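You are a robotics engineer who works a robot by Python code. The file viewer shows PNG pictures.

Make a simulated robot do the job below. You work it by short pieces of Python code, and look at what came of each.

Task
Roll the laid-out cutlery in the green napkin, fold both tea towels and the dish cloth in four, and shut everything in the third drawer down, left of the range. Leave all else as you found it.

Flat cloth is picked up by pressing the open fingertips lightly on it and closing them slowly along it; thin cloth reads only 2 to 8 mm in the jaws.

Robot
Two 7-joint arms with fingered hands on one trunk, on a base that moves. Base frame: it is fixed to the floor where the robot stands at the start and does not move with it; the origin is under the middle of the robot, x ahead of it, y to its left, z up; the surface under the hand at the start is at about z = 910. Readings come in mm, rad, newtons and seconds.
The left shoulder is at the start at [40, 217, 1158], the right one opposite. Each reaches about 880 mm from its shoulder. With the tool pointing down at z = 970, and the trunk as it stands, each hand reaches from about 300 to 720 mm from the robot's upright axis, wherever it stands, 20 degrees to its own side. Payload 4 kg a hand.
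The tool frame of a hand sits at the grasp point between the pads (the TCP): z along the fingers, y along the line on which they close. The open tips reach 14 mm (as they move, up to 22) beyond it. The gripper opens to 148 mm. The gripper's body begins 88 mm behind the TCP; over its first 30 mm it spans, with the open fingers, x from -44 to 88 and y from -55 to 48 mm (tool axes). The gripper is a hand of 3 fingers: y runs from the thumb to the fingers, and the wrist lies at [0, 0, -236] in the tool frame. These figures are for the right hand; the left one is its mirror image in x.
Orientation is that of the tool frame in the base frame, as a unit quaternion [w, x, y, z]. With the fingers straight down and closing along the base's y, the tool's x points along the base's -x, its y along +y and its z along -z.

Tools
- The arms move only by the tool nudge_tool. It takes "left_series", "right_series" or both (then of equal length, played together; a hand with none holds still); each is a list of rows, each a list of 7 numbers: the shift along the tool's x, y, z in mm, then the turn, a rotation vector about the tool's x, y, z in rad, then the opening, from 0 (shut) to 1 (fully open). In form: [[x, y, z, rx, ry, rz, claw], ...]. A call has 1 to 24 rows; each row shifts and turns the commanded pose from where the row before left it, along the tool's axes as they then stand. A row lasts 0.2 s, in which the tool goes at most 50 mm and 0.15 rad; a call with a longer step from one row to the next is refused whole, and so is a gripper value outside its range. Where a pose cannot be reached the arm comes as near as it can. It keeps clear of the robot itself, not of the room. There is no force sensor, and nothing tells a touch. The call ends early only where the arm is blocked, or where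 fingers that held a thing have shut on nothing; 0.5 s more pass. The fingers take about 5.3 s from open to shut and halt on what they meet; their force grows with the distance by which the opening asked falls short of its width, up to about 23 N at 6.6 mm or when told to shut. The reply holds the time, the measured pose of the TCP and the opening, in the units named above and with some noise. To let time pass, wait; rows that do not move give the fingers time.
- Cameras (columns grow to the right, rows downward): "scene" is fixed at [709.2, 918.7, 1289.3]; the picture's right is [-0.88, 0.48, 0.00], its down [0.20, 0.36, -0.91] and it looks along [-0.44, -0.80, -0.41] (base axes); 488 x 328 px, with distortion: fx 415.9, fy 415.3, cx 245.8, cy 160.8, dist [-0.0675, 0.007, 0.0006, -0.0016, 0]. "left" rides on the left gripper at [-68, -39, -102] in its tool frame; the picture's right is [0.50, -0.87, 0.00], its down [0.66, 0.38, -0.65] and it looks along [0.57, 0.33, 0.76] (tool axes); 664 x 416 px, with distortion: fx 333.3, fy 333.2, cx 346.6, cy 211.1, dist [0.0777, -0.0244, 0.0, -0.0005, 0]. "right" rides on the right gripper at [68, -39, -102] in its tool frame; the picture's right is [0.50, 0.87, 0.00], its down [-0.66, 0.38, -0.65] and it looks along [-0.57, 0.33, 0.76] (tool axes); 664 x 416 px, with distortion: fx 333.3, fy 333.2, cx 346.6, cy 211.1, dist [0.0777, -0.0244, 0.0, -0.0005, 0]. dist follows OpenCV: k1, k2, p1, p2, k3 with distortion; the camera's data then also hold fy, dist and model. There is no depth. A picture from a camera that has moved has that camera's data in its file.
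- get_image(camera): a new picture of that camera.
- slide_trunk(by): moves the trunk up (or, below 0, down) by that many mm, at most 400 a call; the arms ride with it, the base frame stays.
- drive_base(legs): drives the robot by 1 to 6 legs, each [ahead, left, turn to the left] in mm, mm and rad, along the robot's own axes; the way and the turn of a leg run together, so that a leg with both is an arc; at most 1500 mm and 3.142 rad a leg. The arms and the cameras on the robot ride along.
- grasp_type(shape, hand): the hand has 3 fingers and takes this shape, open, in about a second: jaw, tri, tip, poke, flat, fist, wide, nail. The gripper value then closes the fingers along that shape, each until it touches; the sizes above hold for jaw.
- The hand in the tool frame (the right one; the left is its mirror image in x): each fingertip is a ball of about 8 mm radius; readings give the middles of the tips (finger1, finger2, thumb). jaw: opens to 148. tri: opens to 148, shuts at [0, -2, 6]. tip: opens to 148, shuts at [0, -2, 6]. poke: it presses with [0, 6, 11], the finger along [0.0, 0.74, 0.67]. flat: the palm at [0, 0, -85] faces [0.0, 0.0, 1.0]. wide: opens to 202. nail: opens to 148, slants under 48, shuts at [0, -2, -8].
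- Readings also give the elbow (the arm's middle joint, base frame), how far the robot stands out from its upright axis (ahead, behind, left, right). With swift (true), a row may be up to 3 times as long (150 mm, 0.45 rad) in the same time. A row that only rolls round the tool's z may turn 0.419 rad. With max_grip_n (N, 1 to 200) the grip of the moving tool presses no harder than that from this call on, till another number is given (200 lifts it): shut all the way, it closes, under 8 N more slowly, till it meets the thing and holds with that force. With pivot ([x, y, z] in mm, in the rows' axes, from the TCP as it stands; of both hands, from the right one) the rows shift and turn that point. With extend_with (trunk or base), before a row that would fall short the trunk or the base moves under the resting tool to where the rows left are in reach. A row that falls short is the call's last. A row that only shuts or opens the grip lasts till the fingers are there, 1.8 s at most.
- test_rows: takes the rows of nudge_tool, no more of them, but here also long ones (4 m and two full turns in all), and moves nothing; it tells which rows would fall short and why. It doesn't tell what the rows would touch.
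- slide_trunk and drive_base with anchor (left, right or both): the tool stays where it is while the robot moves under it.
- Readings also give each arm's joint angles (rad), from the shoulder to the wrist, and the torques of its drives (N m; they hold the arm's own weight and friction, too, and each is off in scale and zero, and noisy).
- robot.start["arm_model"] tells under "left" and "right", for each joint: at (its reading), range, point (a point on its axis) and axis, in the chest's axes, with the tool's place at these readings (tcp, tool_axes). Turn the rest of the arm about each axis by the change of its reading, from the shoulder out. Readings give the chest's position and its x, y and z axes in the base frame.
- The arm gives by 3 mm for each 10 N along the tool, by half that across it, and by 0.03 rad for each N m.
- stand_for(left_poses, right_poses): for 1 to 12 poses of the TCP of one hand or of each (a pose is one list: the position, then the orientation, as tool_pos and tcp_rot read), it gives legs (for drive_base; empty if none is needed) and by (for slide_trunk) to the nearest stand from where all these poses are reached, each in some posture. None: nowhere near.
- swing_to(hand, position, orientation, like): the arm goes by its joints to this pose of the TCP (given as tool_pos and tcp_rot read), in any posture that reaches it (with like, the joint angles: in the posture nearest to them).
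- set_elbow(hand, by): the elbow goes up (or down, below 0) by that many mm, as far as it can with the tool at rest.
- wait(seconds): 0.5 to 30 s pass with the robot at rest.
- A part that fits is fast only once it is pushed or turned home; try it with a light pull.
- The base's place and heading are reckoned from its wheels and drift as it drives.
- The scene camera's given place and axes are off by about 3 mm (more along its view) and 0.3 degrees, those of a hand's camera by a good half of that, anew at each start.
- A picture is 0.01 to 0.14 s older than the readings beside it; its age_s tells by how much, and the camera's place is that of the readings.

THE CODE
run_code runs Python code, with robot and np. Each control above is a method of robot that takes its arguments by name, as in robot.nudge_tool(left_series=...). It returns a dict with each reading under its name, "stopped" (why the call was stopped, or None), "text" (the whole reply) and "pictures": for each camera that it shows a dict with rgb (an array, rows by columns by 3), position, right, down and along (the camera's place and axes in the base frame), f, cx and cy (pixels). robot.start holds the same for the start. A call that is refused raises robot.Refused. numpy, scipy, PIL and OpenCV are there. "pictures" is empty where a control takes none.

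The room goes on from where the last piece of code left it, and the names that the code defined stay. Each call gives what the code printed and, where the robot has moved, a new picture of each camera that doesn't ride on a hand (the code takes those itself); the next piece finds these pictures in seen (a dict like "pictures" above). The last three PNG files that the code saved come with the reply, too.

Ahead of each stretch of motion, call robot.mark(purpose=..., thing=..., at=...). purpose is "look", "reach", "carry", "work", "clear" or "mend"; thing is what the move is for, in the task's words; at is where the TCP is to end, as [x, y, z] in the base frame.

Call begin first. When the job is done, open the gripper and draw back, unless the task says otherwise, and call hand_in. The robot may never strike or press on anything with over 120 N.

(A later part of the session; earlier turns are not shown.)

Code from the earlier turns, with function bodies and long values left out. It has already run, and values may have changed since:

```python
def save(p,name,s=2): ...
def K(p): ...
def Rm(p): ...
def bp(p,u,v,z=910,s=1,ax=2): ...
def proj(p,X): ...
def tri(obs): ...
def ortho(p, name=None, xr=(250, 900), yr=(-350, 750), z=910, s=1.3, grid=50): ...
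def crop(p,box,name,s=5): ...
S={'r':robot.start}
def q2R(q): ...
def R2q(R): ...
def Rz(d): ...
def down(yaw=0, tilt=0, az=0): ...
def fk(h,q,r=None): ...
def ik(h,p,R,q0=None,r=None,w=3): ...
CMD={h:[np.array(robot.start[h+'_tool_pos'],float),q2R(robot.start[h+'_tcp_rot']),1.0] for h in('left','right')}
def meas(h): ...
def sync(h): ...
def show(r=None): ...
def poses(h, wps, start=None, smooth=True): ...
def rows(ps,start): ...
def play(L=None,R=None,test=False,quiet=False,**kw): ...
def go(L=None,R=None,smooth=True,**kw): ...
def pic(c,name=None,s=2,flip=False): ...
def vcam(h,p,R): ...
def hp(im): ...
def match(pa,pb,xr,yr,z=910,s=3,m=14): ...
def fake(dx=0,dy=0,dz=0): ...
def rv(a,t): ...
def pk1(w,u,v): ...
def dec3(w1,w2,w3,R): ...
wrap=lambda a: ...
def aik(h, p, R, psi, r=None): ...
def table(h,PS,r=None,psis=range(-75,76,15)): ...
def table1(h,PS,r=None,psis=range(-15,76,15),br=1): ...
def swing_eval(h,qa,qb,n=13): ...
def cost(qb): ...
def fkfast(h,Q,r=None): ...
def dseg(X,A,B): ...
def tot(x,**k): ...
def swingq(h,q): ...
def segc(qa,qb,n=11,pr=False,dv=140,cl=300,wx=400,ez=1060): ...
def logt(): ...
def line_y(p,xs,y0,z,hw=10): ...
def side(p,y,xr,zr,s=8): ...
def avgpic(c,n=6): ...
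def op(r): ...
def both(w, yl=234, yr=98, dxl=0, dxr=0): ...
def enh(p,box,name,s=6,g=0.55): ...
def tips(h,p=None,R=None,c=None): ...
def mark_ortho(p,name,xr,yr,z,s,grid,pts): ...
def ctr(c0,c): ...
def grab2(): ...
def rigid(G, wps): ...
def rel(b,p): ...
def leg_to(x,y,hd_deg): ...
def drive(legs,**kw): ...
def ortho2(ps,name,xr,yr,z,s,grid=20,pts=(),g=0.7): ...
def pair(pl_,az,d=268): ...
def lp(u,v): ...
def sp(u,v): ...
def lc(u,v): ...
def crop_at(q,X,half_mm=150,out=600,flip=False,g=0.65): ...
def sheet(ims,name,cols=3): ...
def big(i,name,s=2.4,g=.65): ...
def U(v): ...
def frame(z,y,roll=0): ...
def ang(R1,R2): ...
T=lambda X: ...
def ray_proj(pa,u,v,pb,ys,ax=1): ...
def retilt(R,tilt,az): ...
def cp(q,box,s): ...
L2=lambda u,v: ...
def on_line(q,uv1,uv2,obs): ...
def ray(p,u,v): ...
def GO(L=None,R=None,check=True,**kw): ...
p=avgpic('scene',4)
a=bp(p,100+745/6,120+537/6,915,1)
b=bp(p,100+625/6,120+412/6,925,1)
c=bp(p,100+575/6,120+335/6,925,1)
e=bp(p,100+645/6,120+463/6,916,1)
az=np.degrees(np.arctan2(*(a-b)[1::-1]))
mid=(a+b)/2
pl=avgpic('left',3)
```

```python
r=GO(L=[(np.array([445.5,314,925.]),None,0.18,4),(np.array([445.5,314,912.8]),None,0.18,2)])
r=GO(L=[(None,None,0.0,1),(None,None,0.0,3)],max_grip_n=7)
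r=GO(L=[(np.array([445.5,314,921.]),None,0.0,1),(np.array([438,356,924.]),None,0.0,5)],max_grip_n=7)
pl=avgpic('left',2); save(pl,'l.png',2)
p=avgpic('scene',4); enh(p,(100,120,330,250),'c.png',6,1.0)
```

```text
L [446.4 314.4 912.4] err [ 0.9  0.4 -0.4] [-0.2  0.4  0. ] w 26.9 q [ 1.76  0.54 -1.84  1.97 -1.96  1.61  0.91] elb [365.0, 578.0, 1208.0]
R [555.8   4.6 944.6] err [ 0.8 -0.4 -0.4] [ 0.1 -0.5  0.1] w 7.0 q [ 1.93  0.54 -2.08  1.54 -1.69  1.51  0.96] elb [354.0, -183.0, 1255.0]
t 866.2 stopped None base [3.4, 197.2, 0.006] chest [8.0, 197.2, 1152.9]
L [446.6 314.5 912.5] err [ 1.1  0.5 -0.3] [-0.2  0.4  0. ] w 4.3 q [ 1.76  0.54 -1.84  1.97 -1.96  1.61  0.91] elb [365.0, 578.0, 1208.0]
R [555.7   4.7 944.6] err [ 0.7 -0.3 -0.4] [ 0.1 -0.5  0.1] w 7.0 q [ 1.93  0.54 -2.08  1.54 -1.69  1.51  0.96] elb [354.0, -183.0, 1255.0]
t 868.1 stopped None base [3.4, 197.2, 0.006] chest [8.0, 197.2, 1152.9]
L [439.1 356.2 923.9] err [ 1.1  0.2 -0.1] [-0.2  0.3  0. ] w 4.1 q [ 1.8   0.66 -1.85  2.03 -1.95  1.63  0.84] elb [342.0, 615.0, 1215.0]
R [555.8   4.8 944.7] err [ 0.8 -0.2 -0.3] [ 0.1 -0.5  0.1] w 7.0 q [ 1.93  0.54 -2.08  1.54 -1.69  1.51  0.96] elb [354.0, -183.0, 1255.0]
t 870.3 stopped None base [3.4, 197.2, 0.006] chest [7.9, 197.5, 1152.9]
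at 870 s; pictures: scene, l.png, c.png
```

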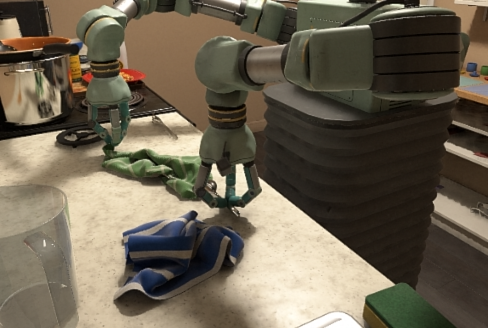

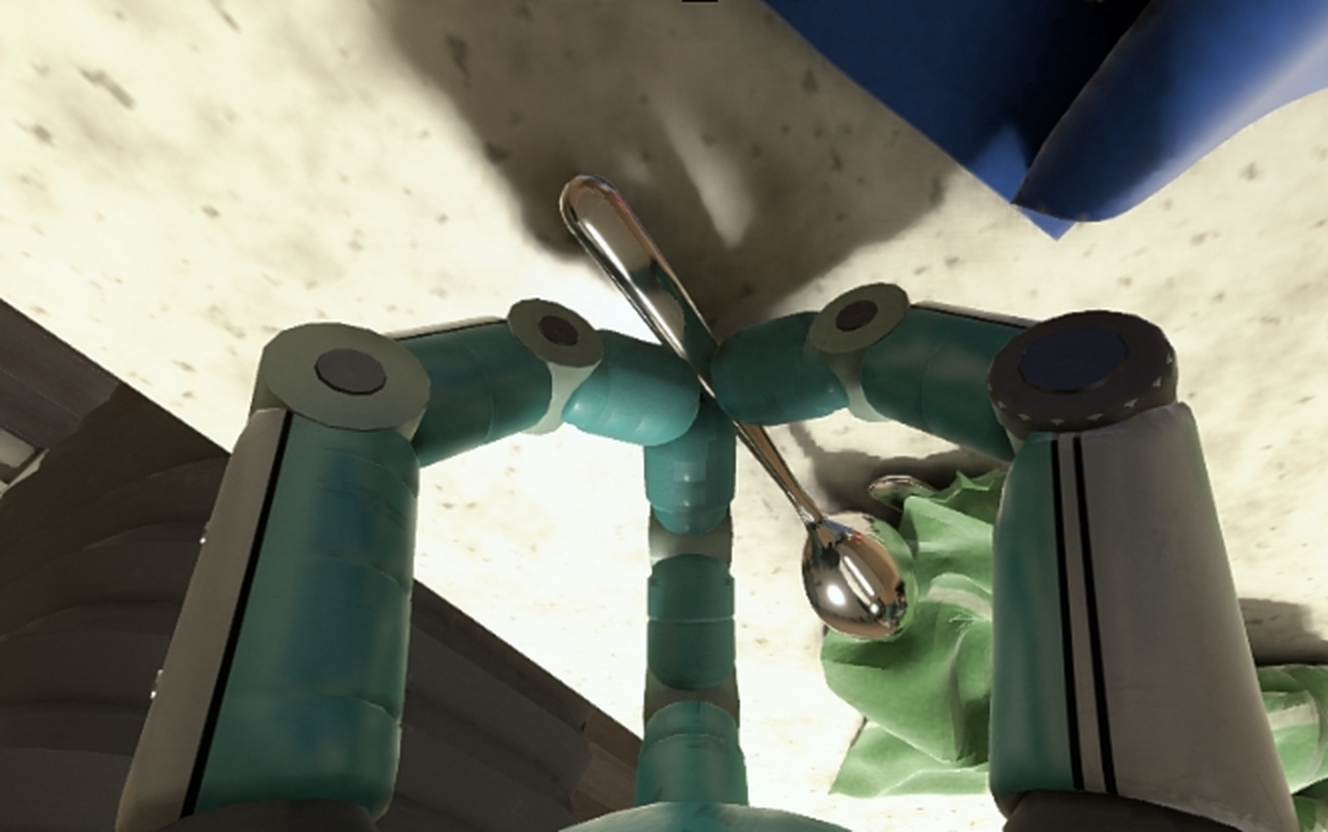

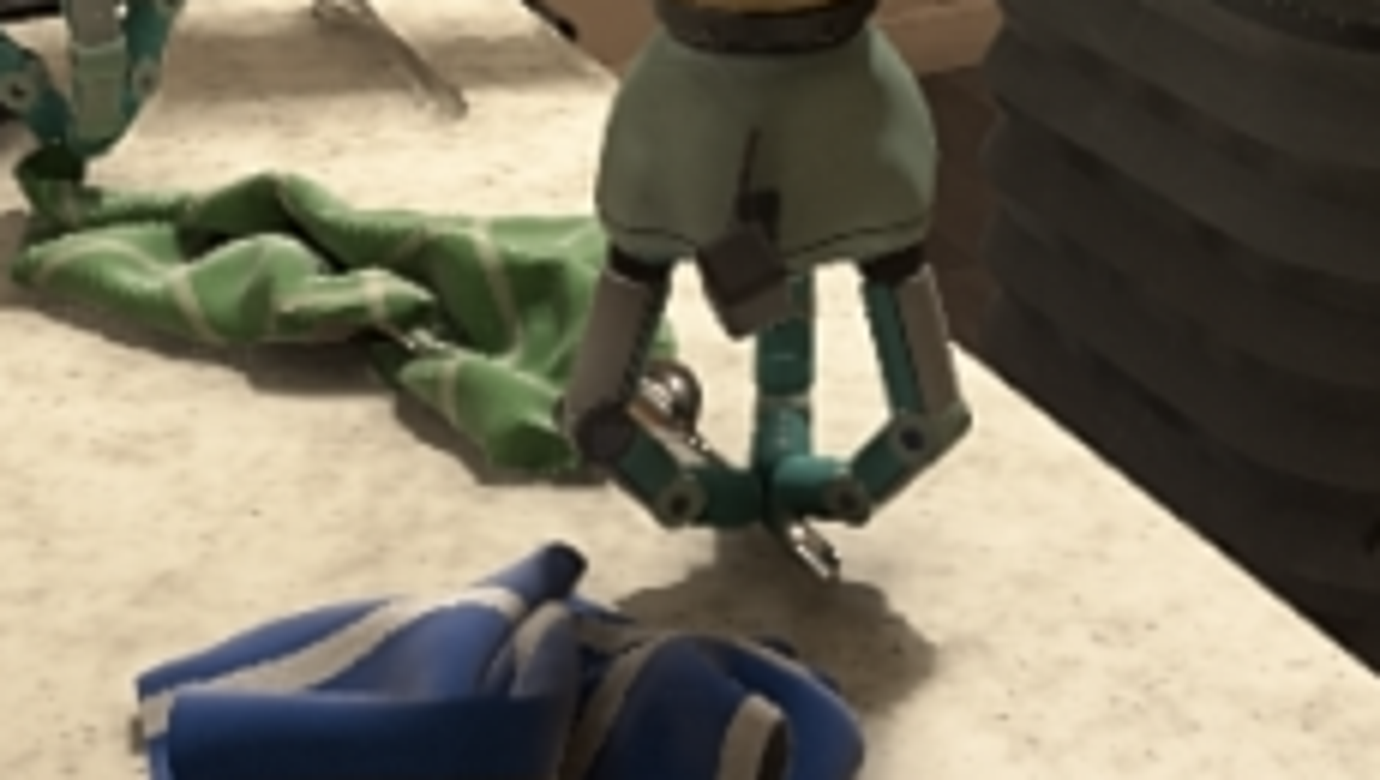

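```python
r=GO(L=[(np.array([415,420,924.]),None,0.0,4),(np.array([400,470,922.]),None,0.0,3)],max_grip_n=7)
pl=avgpic('left',2); save(pl,'l.png',2)
p=avgpic('scene',4); enh(p,(100,120,330,250),'c.png',6,1.0)
```

```text
L [400.7 471.  921.6] err [ 0.7  1.  -0.4] [-0.2  0.4  0. ] w 4.1 q [ 1.88  1.   -1.96  2.18 -1.99  1.64  0.64] elb [255.0, 706.0, 1212.0]
R [555.8   5.4 944.6] err [ 0.8  0.4 -0.4] [ 0.1 -0.4  0.1] w 7.0 q [ 1.93  0.54 -2.08  1.54 -1.69  1.5   0.96] elb [355.0, -183.0, 1256.0]
t 872.6 stopped None base [3.4, 197.2, 0.006] chest [7.5, 198.1, 1154.1]
at 873 s; pictures: scene, l.png, c.png
```

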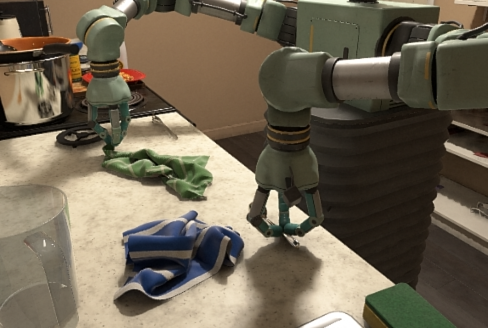

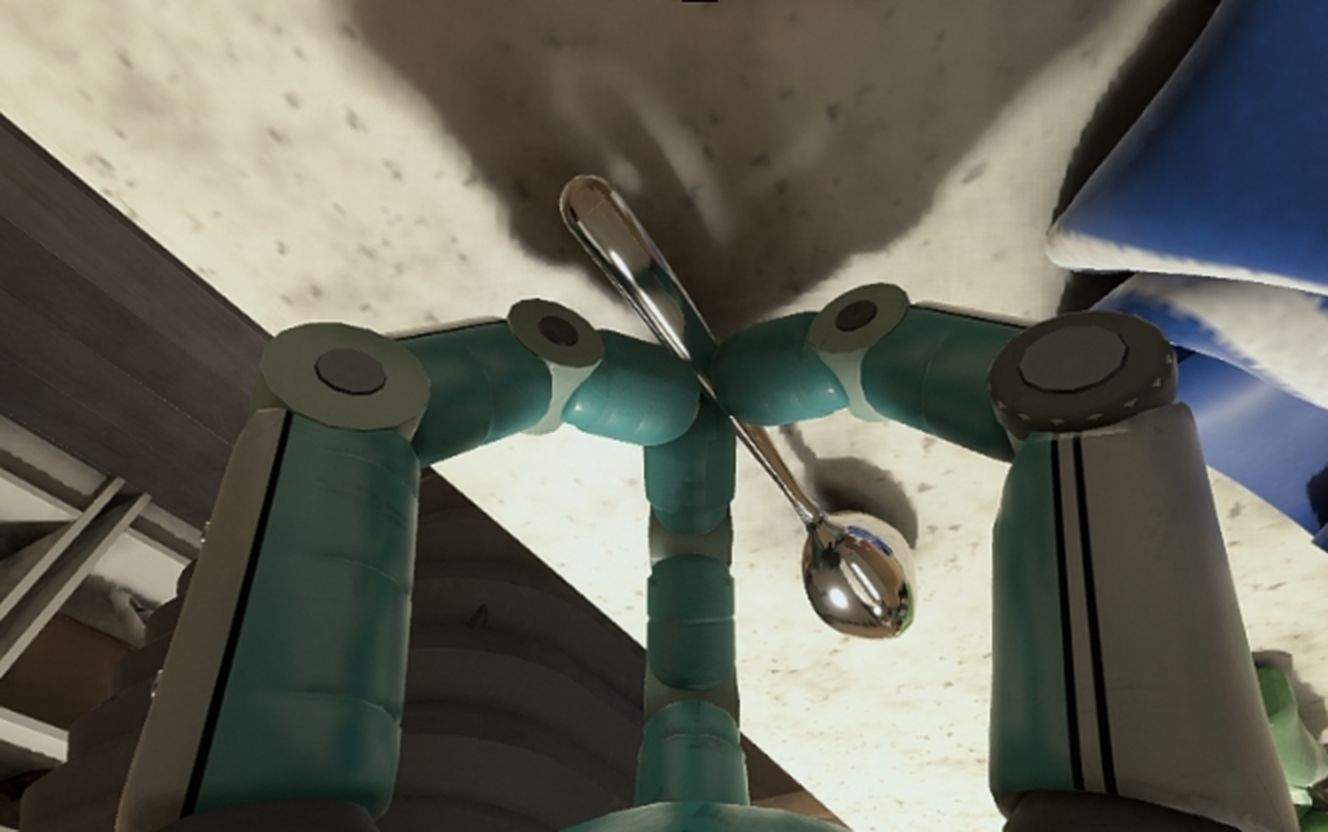

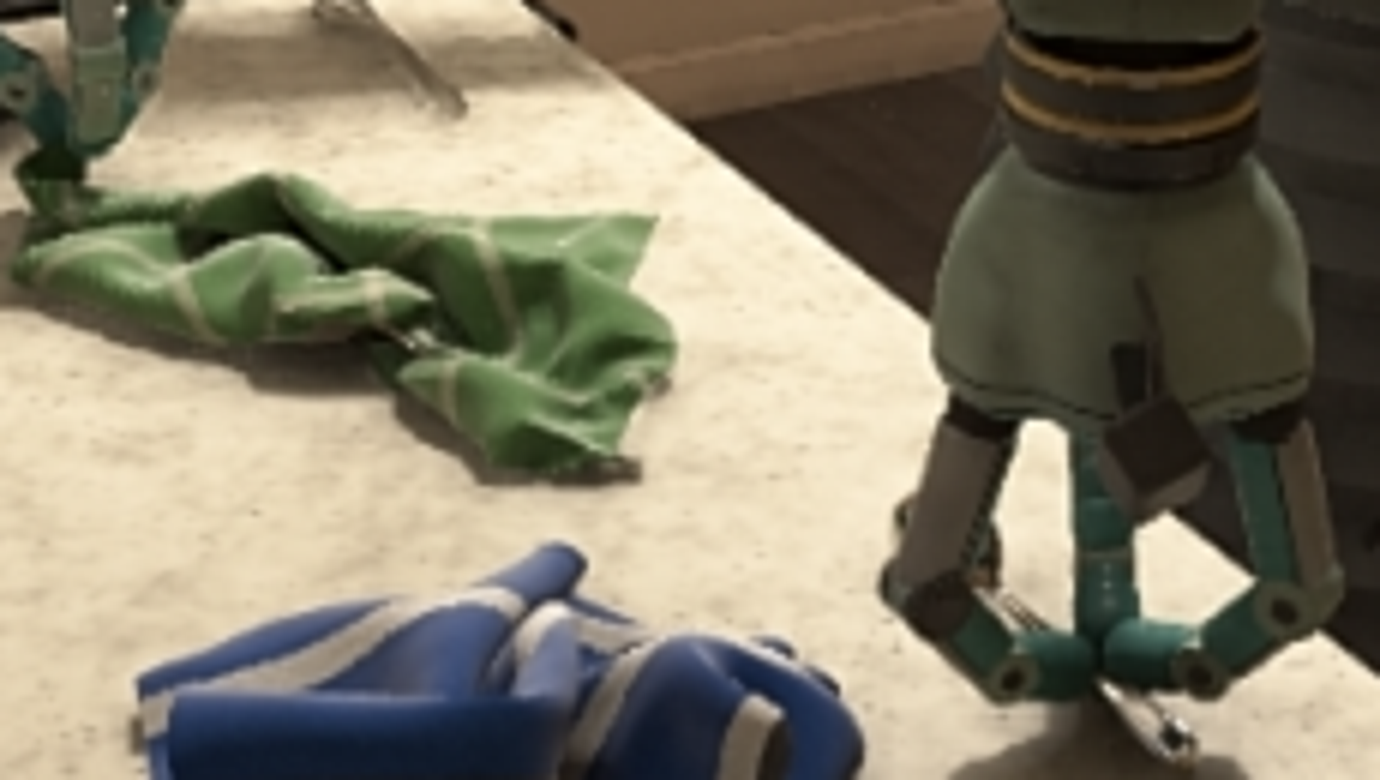

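```python
r=GO(L=[(np.array([400,470,914.]),None,0.0,2)],max_grip_n=7)
r=GO(L=[(None,None,0.2,1),(np.array([400,470,960.]),None,0.3,3)])
pl=avgpic('left',2); save(pl,'l0.png',2); PL_tsp=pl
c0=bp(p,100+657/6,120+217/6,914,1); print(c0)
robot.mark(purpose='mend',thing='green napkin',at=[float(c0[0]+30),float(c0[1]+20),922])
r=GO(L=[(np.array([410,260,1020.]),down(120),0.4,8)])
r=robot.grasp_type(shape='jaw',hand='left'); S['r']=r; CMD['left'][2]=1.0
pl=avgpic('left',3); save(pl,'l.png',2)
ortho2([pl],'o.png',(330,600),(0,340),915,4)
```

```text
L [401.4 470.5 914.3] err [1.4 0.5 0.3] [-0.2  0.3  0. ] w 4.1 q [ 1.86  0.99 -1.96  2.17 -2.    1.63  0.65] elb [257.0, 706.0, 1208.0]
R [555.7   5.4 944.8] err [ 0.7  0.4 -0.2] [ 0.1 -0.4  0.1] w 7.0 q [ 1.93  0.54 -2.08  1.54 -1.69  1.5   0.96] elb [355.0, -183.0, 1256.0]
t 873.5 stopped None base [3.4, 197.2, 0.006] chest [7.5, 198.1, 1154.2]
L [401.  470.6 960.4] err [1.  0.6 0.4] [-0.3  0.3  0. ] w 46.1 q [ 1.96  1.   -1.92  2.17 -1.93  1.73  0.59] elb [250.0, 706.0, 1230.0]
R [555.7   5.2 944.8] err [ 0.7  0.2 -0.2] [ 0.1 -0.4  0.1] w 7.0 q [ 1.93  0.54 -2.08  1.54 -1.69  1.5   0.96] elb [355.0, -183.0, 1256.0]
t 875.5 stopped None base [3.4, 197.2, 0.006] chest [7.3, 198.0, 1154.1]
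[368.48 134.98 914.  ]
L [ 410.9  258.9 1020.5] err [ 0.9 -1.1  0.5] [0.2 0.4 0.1] w 58.8 q [ 1.93  0.41 -1.67  1.98 -1.81  1.8   1.49] elb [367.0, 535.0, 1272.0]
R [555.8   4.1 944.5] err [ 0.8 -0.9 -0.5] [ 0.2 -0.3  0.1] w 7.0 q [ 1.93  0.54 -2.08  1.54 -1.69  1.5   0.96] elb [355.0, -183.0, 1256.0]
t 877.7 stopped None base [3.4, 197.2, 0.006] chest [7.9, 196.6, 1153.6]
at 879 s; pictures: scene, l0.png, l.png, o.png
```

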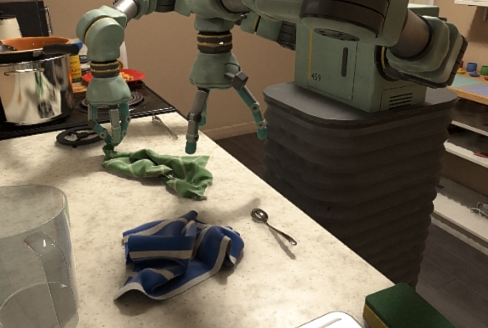

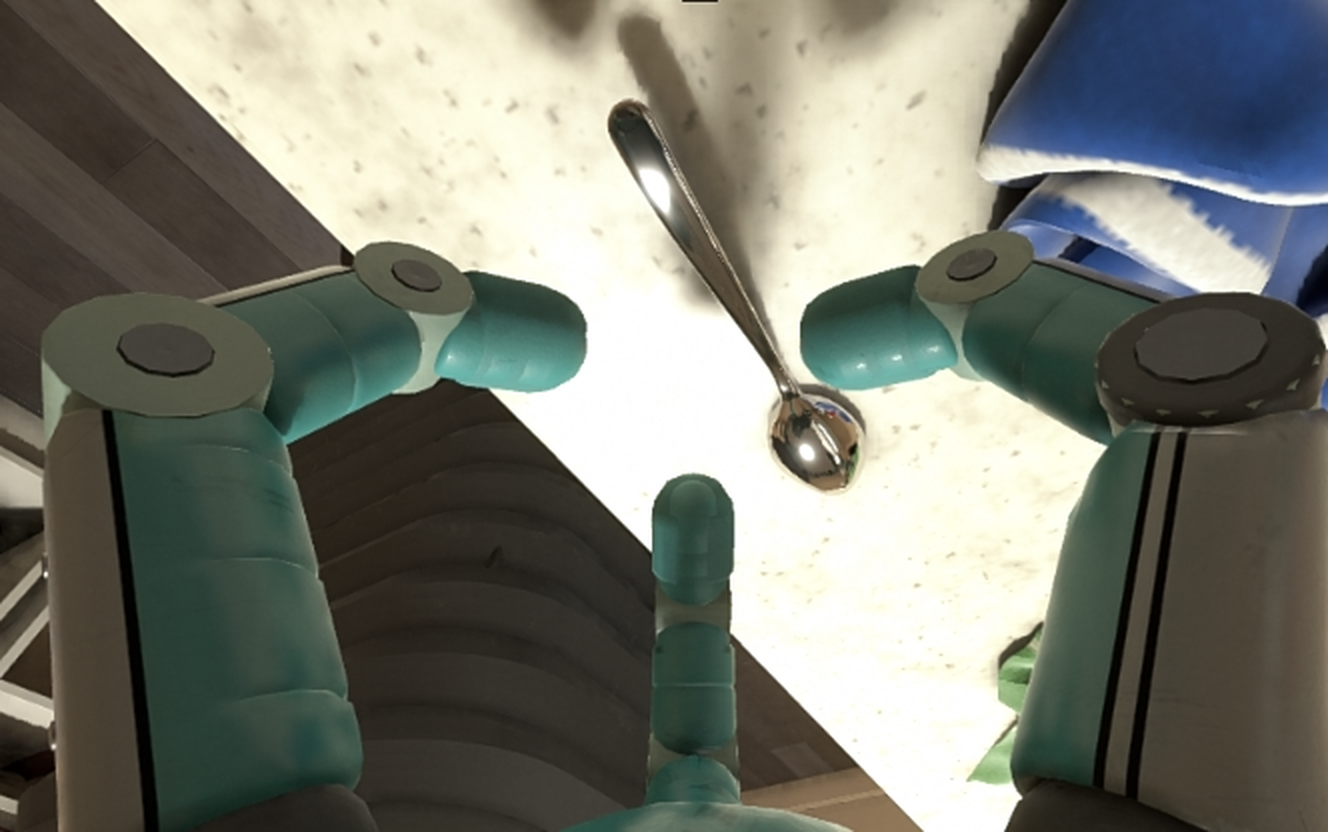

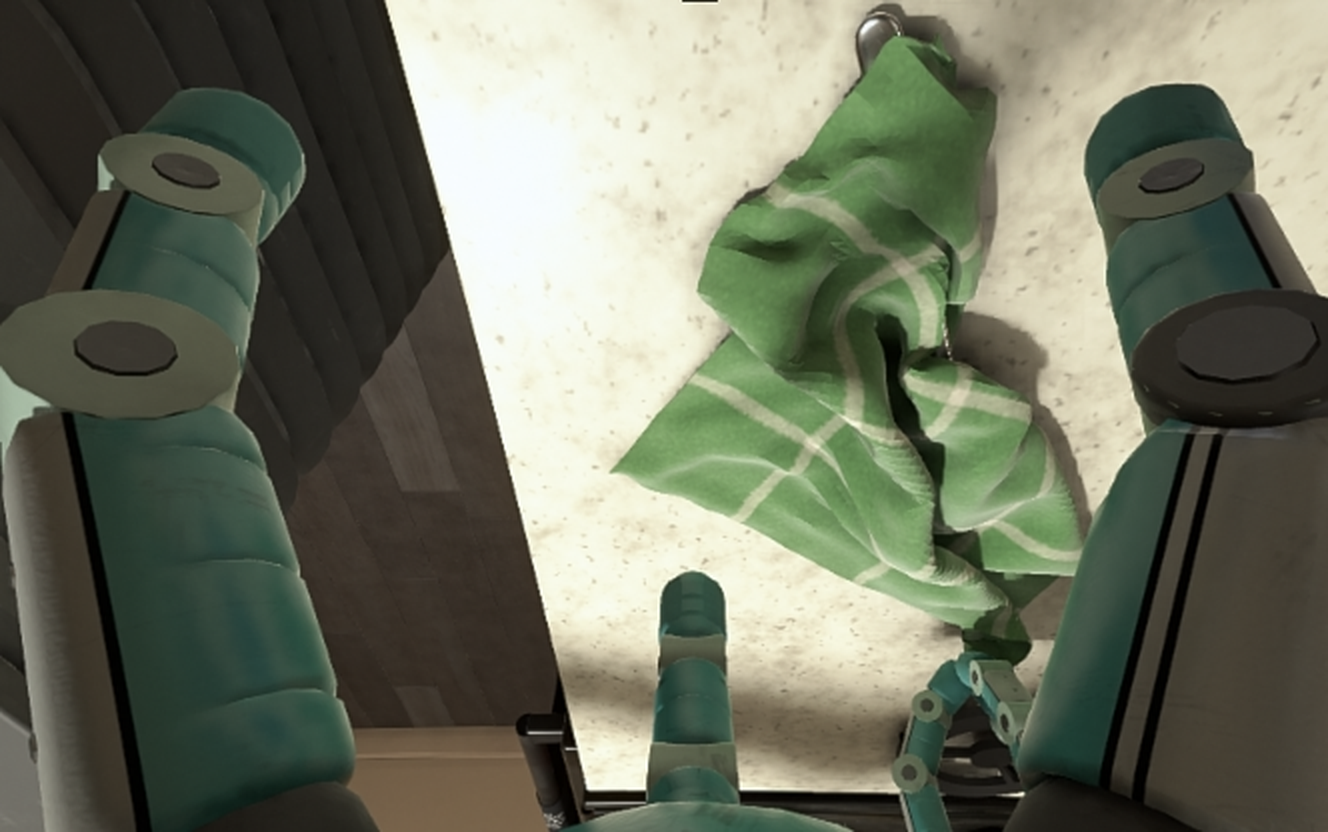

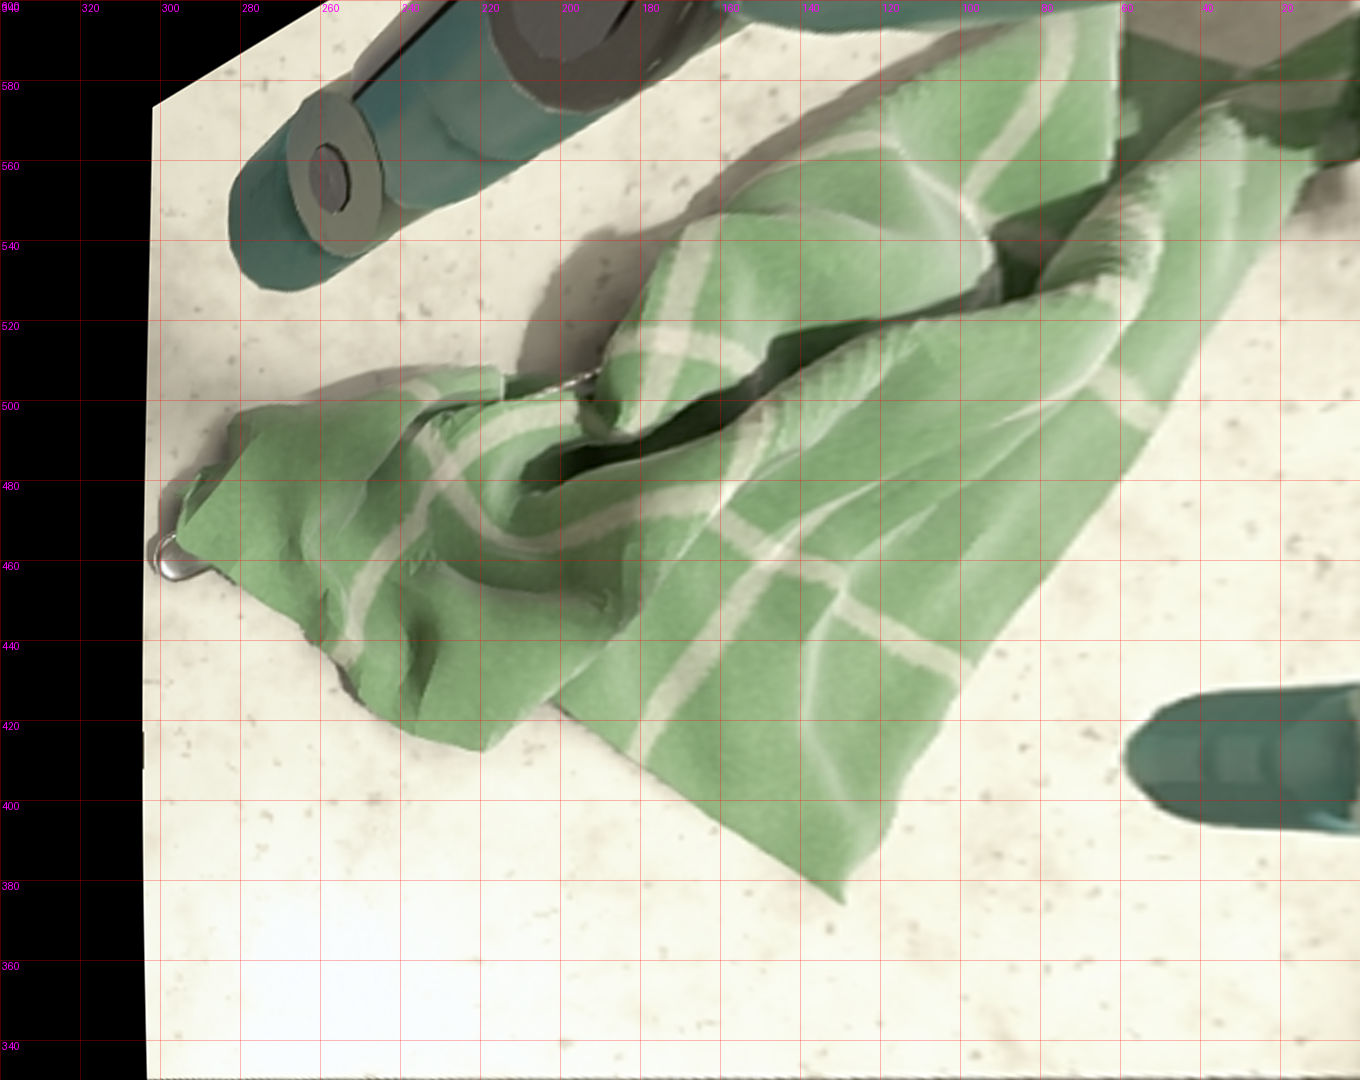

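```python
r=GO(L=[(np.array([421,138,955.]),down(161),0.38,10)],max_grip_n=18)
print(CMD['left'][2]); pl=pic('left','l0.png')
if abs(S['r']['left_opening']-0.38*148)>6 if 'left_opening' in S['r'] else False:
    r=GO(L=[(None,None,0.38,1)])
show()
print([k for k in S['r'].keys()])
```

```text
L [421.2 137.7 955.2] err [ 0.2 -0.3  0.2] [-0.2  0.2 -0.1] w 55.9 q [ 1.74  0.09 -1.65  1.74 -1.97  1.78  2.31] elb [403.0, 418.0, 1213.0]
R [555.7   4.  944.5] err [ 0.7 -1.  -0.5] [ 0.2 -0.3  0.1] w 7.0 q [ 1.93  0.54 -2.08  1.54 -1.69  1.5   0.96] elb [355.0, -183.0, 1256.0]
t 882.1 stopped None base [3.4, 197.2, 0.006] chest [8.0, 196.3, 1153.6]
0.38
L [421.2 137.7 955.2] err [ 0.2 -0.3  0.2] [-0.2  0.2 -0.1] w 55.9 q [ 1.74  0.09 -1.65  1.74 -1.97  1.78  2.31] elb [403.0, 418.0, 1213.0]
R [555.7   4.  944.5] err [ 0.7 -1.  -0.5] [ 0.2 -0.3  0.1] w 7.0 q [ 1.93  0.54 -2.08  1.54 -1.69  1.5   0.96] elb [355.0, -183.0, 1256.0]
t 882.1 stopped None base [3.4, 197.2, 0.006] chest [8.0, 196.3, 1153.6]
['stopped', 'text', 'time', 'left_tool_pos', 'left_tcp_rot', 'left_grip_width', 'left_shape', 'left_fingertips', 'left_joint angles', 'left_joint torques', 'left_elbow', 'right_tool_pos', 'right_tcp_rot', 'right_grip_width', 'right_shape', 'right_fingertips', 'right_joint angles', 'right_joint torques', 'right_elbow', "left joints allow a turn about the tool's z of", 'trunk travel left (down, up)', 'robot x, y, heading', 'stands out', 'chest position', 'chest axes', 'pictures']
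at 882 s; pictures: scene, l0.png
```

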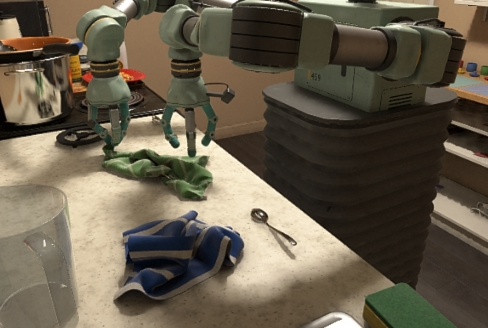

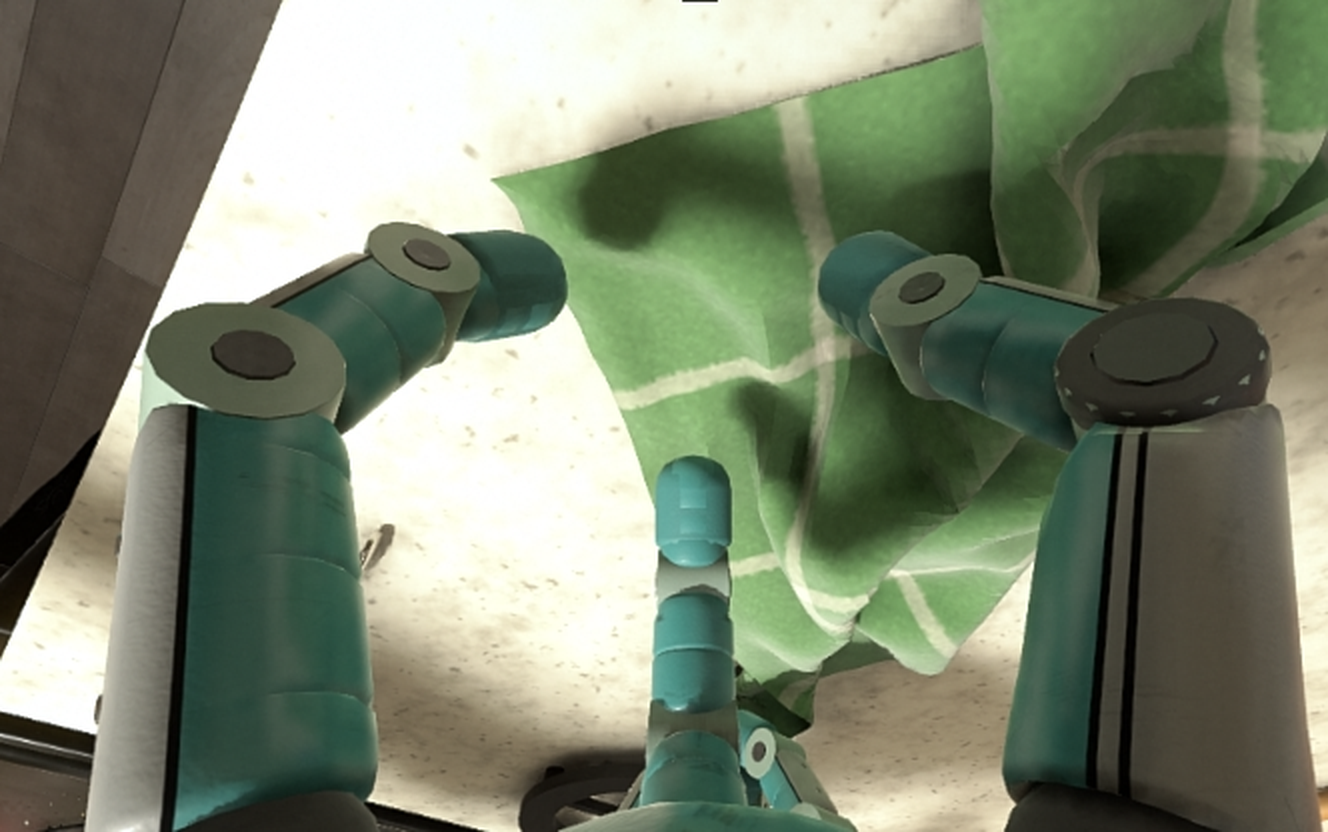

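```python
r=GO(L=[(np.array([419,137.5,928.]),None,0.36,3),(np.array([419,137.5,922.]),None,0.36,2),(None,None,0.03,11),(None,None,0.0,2)],max_grip_n=18,smooth=False)
pl=pic('left','l0.png')
r=GO(L=[(np.array([421,142,950.]),None,0.0,4)],max_grip_n=18)
pl=pic('left','l.png')
p=avgpic('scene',3); enh(p,(80,100,280,220),'c.png',6,1.0)
```

```text
L [419.5 137.6 923. ] err [0.5 0.1 1. ] [-0.2  0.2 -0.1] w 16.1 q [ 1.68  0.09 -1.68  1.75 -2.02  1.75  2.35] elb [406.0, 417.0, 1191.0]
R [555.7   3.8 944.5] err [ 0.7 -1.2 -0.5] [ 0.3 -0.2  0.1] w 7.0 q [ 1.93  0.54 -2.08  1.54 -1.68  1.51  0.96] elb [354.9, -184.0, 1255.0]
t 888.2 stopped None base [3.4, 197.2, 0.006] chest [7.9, 196.2, 1153.6]
L [421.3 141.7 950.4] err [ 0.3 -0.3  0.4] [-0.2  0.2 -0.1] w 15.6 q [ 1.73  0.1  -1.65  1.75 -1.98  1.78  2.32] elb [404.0, 422.0, 1210.0]
R [555.7   3.8 944.5] err [ 0.7 -1.2 -0.5] [ 0.3 -0.2  0.1] w 7.0 q [ 1.93  0.54 -2.08  1.54 -1.68  1.51  0.96] elb [354.9, -184.0, 1255.0]
t 889.4 stopped None base [3.4, 197.2, 0.006] chest [8.0, 196.3, 1153.6]
at 891 s; pictures: scene, l0.png, l.png, c.png
```

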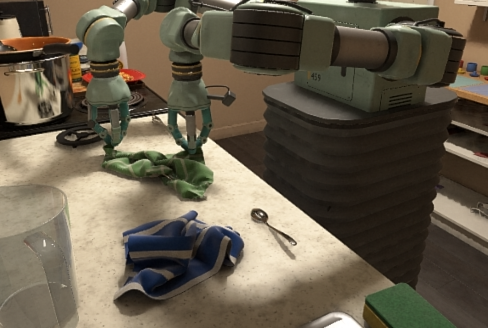

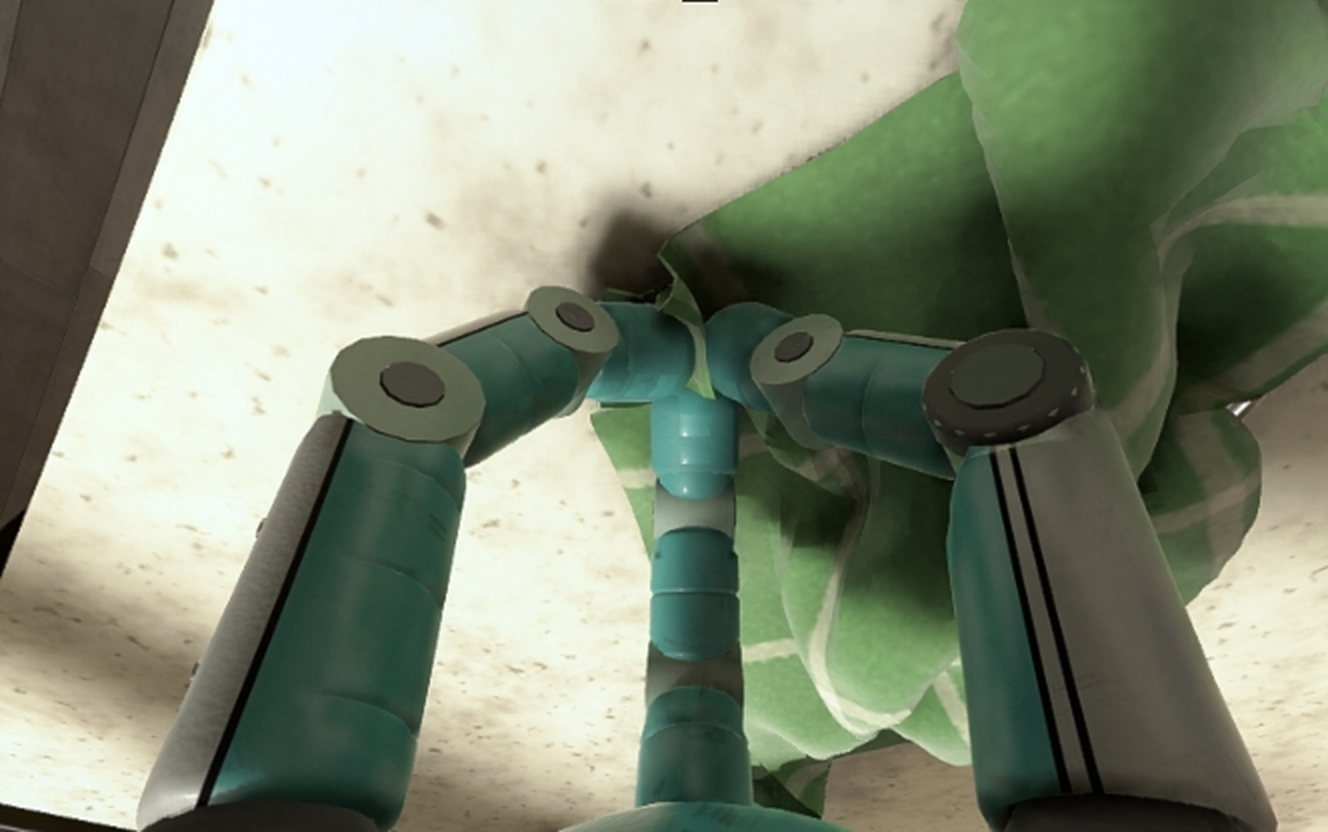

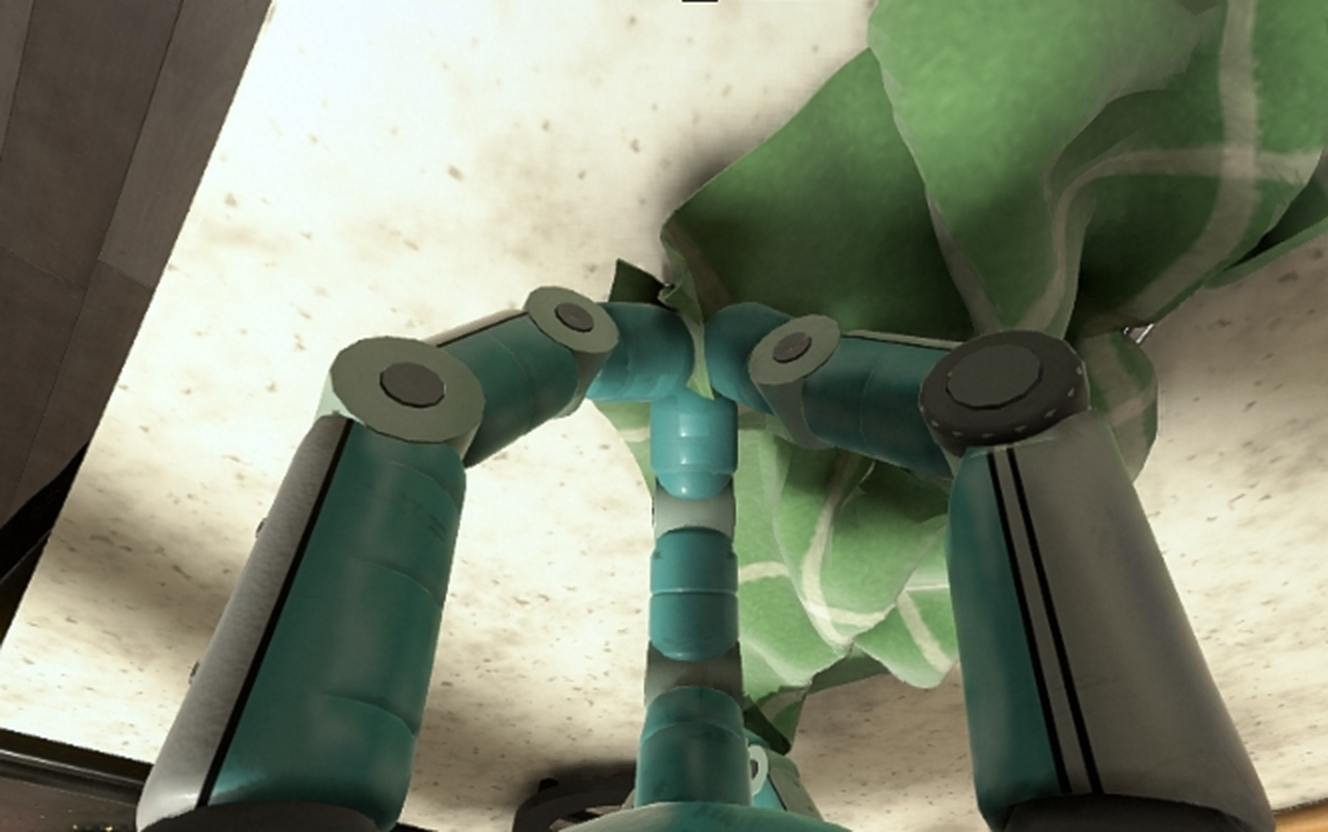

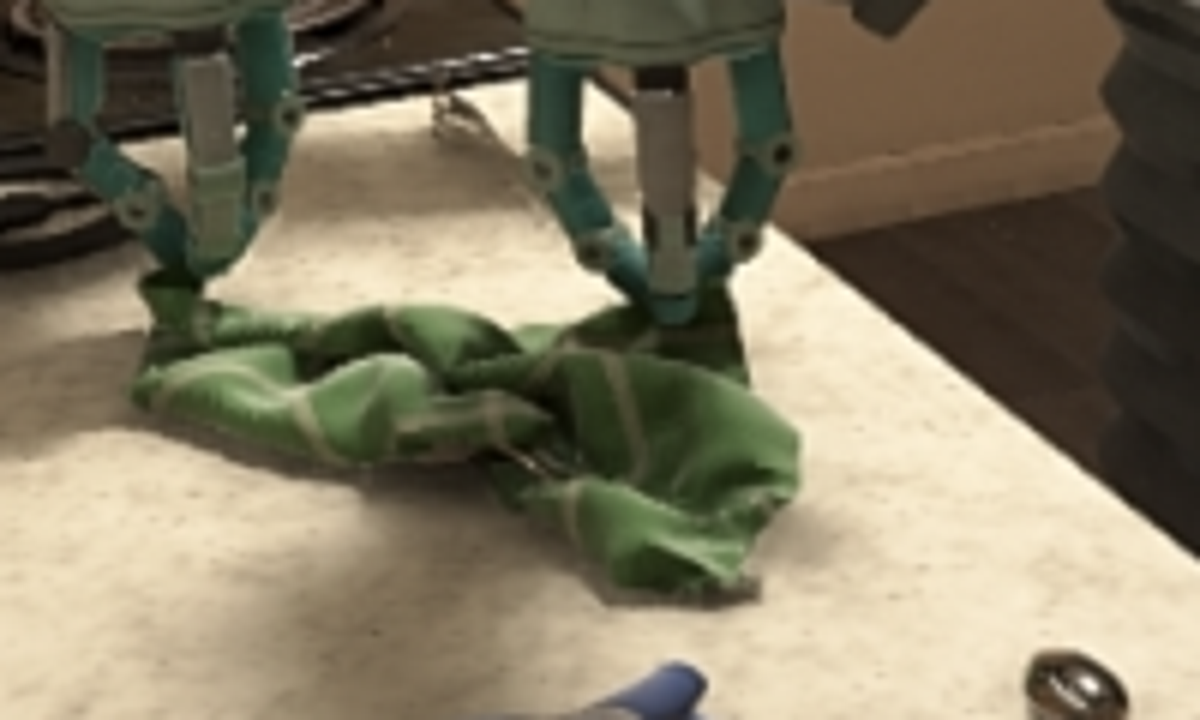

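```python
robot.mark(purpose='mend',thing='green napkin',at=[450,270,1160])
r=GO(L=[(np.array([435,225,1030.]),down(130),0.0,7),(np.array([450,268,1160.]),down(110),0.0,9)],R=[(np.array([490,8,1040.]),down(45),0.0,7),(np.array([450,12,1172.]),down(30),0.0,9)],max_grip_n=20)
p=avgpic('scene',4); enh(p,(100,20,280,220),'c.png',6,0.8)
pl=pic('left','l.png'); pr=pic('right','r.png')
```

```text
L [ 450.7  268.  1160.5] err [0.7 0.  0.5] [-0.1  0.5  0.2] w 13.7 q [ 2.19  0.37 -1.69  1.6  -1.68  2.05  0.88] elb [329.0, 518.0, 1356.0]
R [ 449.3   10.8 1171.9] err [-0.7 -1.2 -0.1] [ 0.3 -0.2  0.1] w 5.5 q [ 2.42  0.6  -2.01  1.69 -1.52  1.94  1.37] elb [263.0, -202.0, 1384.0]
t 895.6 stopped None base [3.4, 197.2, 0.006] chest [6.7, 196.8, 1153.7]
at 899 s; pictures: scene, c.png, l.png, r.png
```

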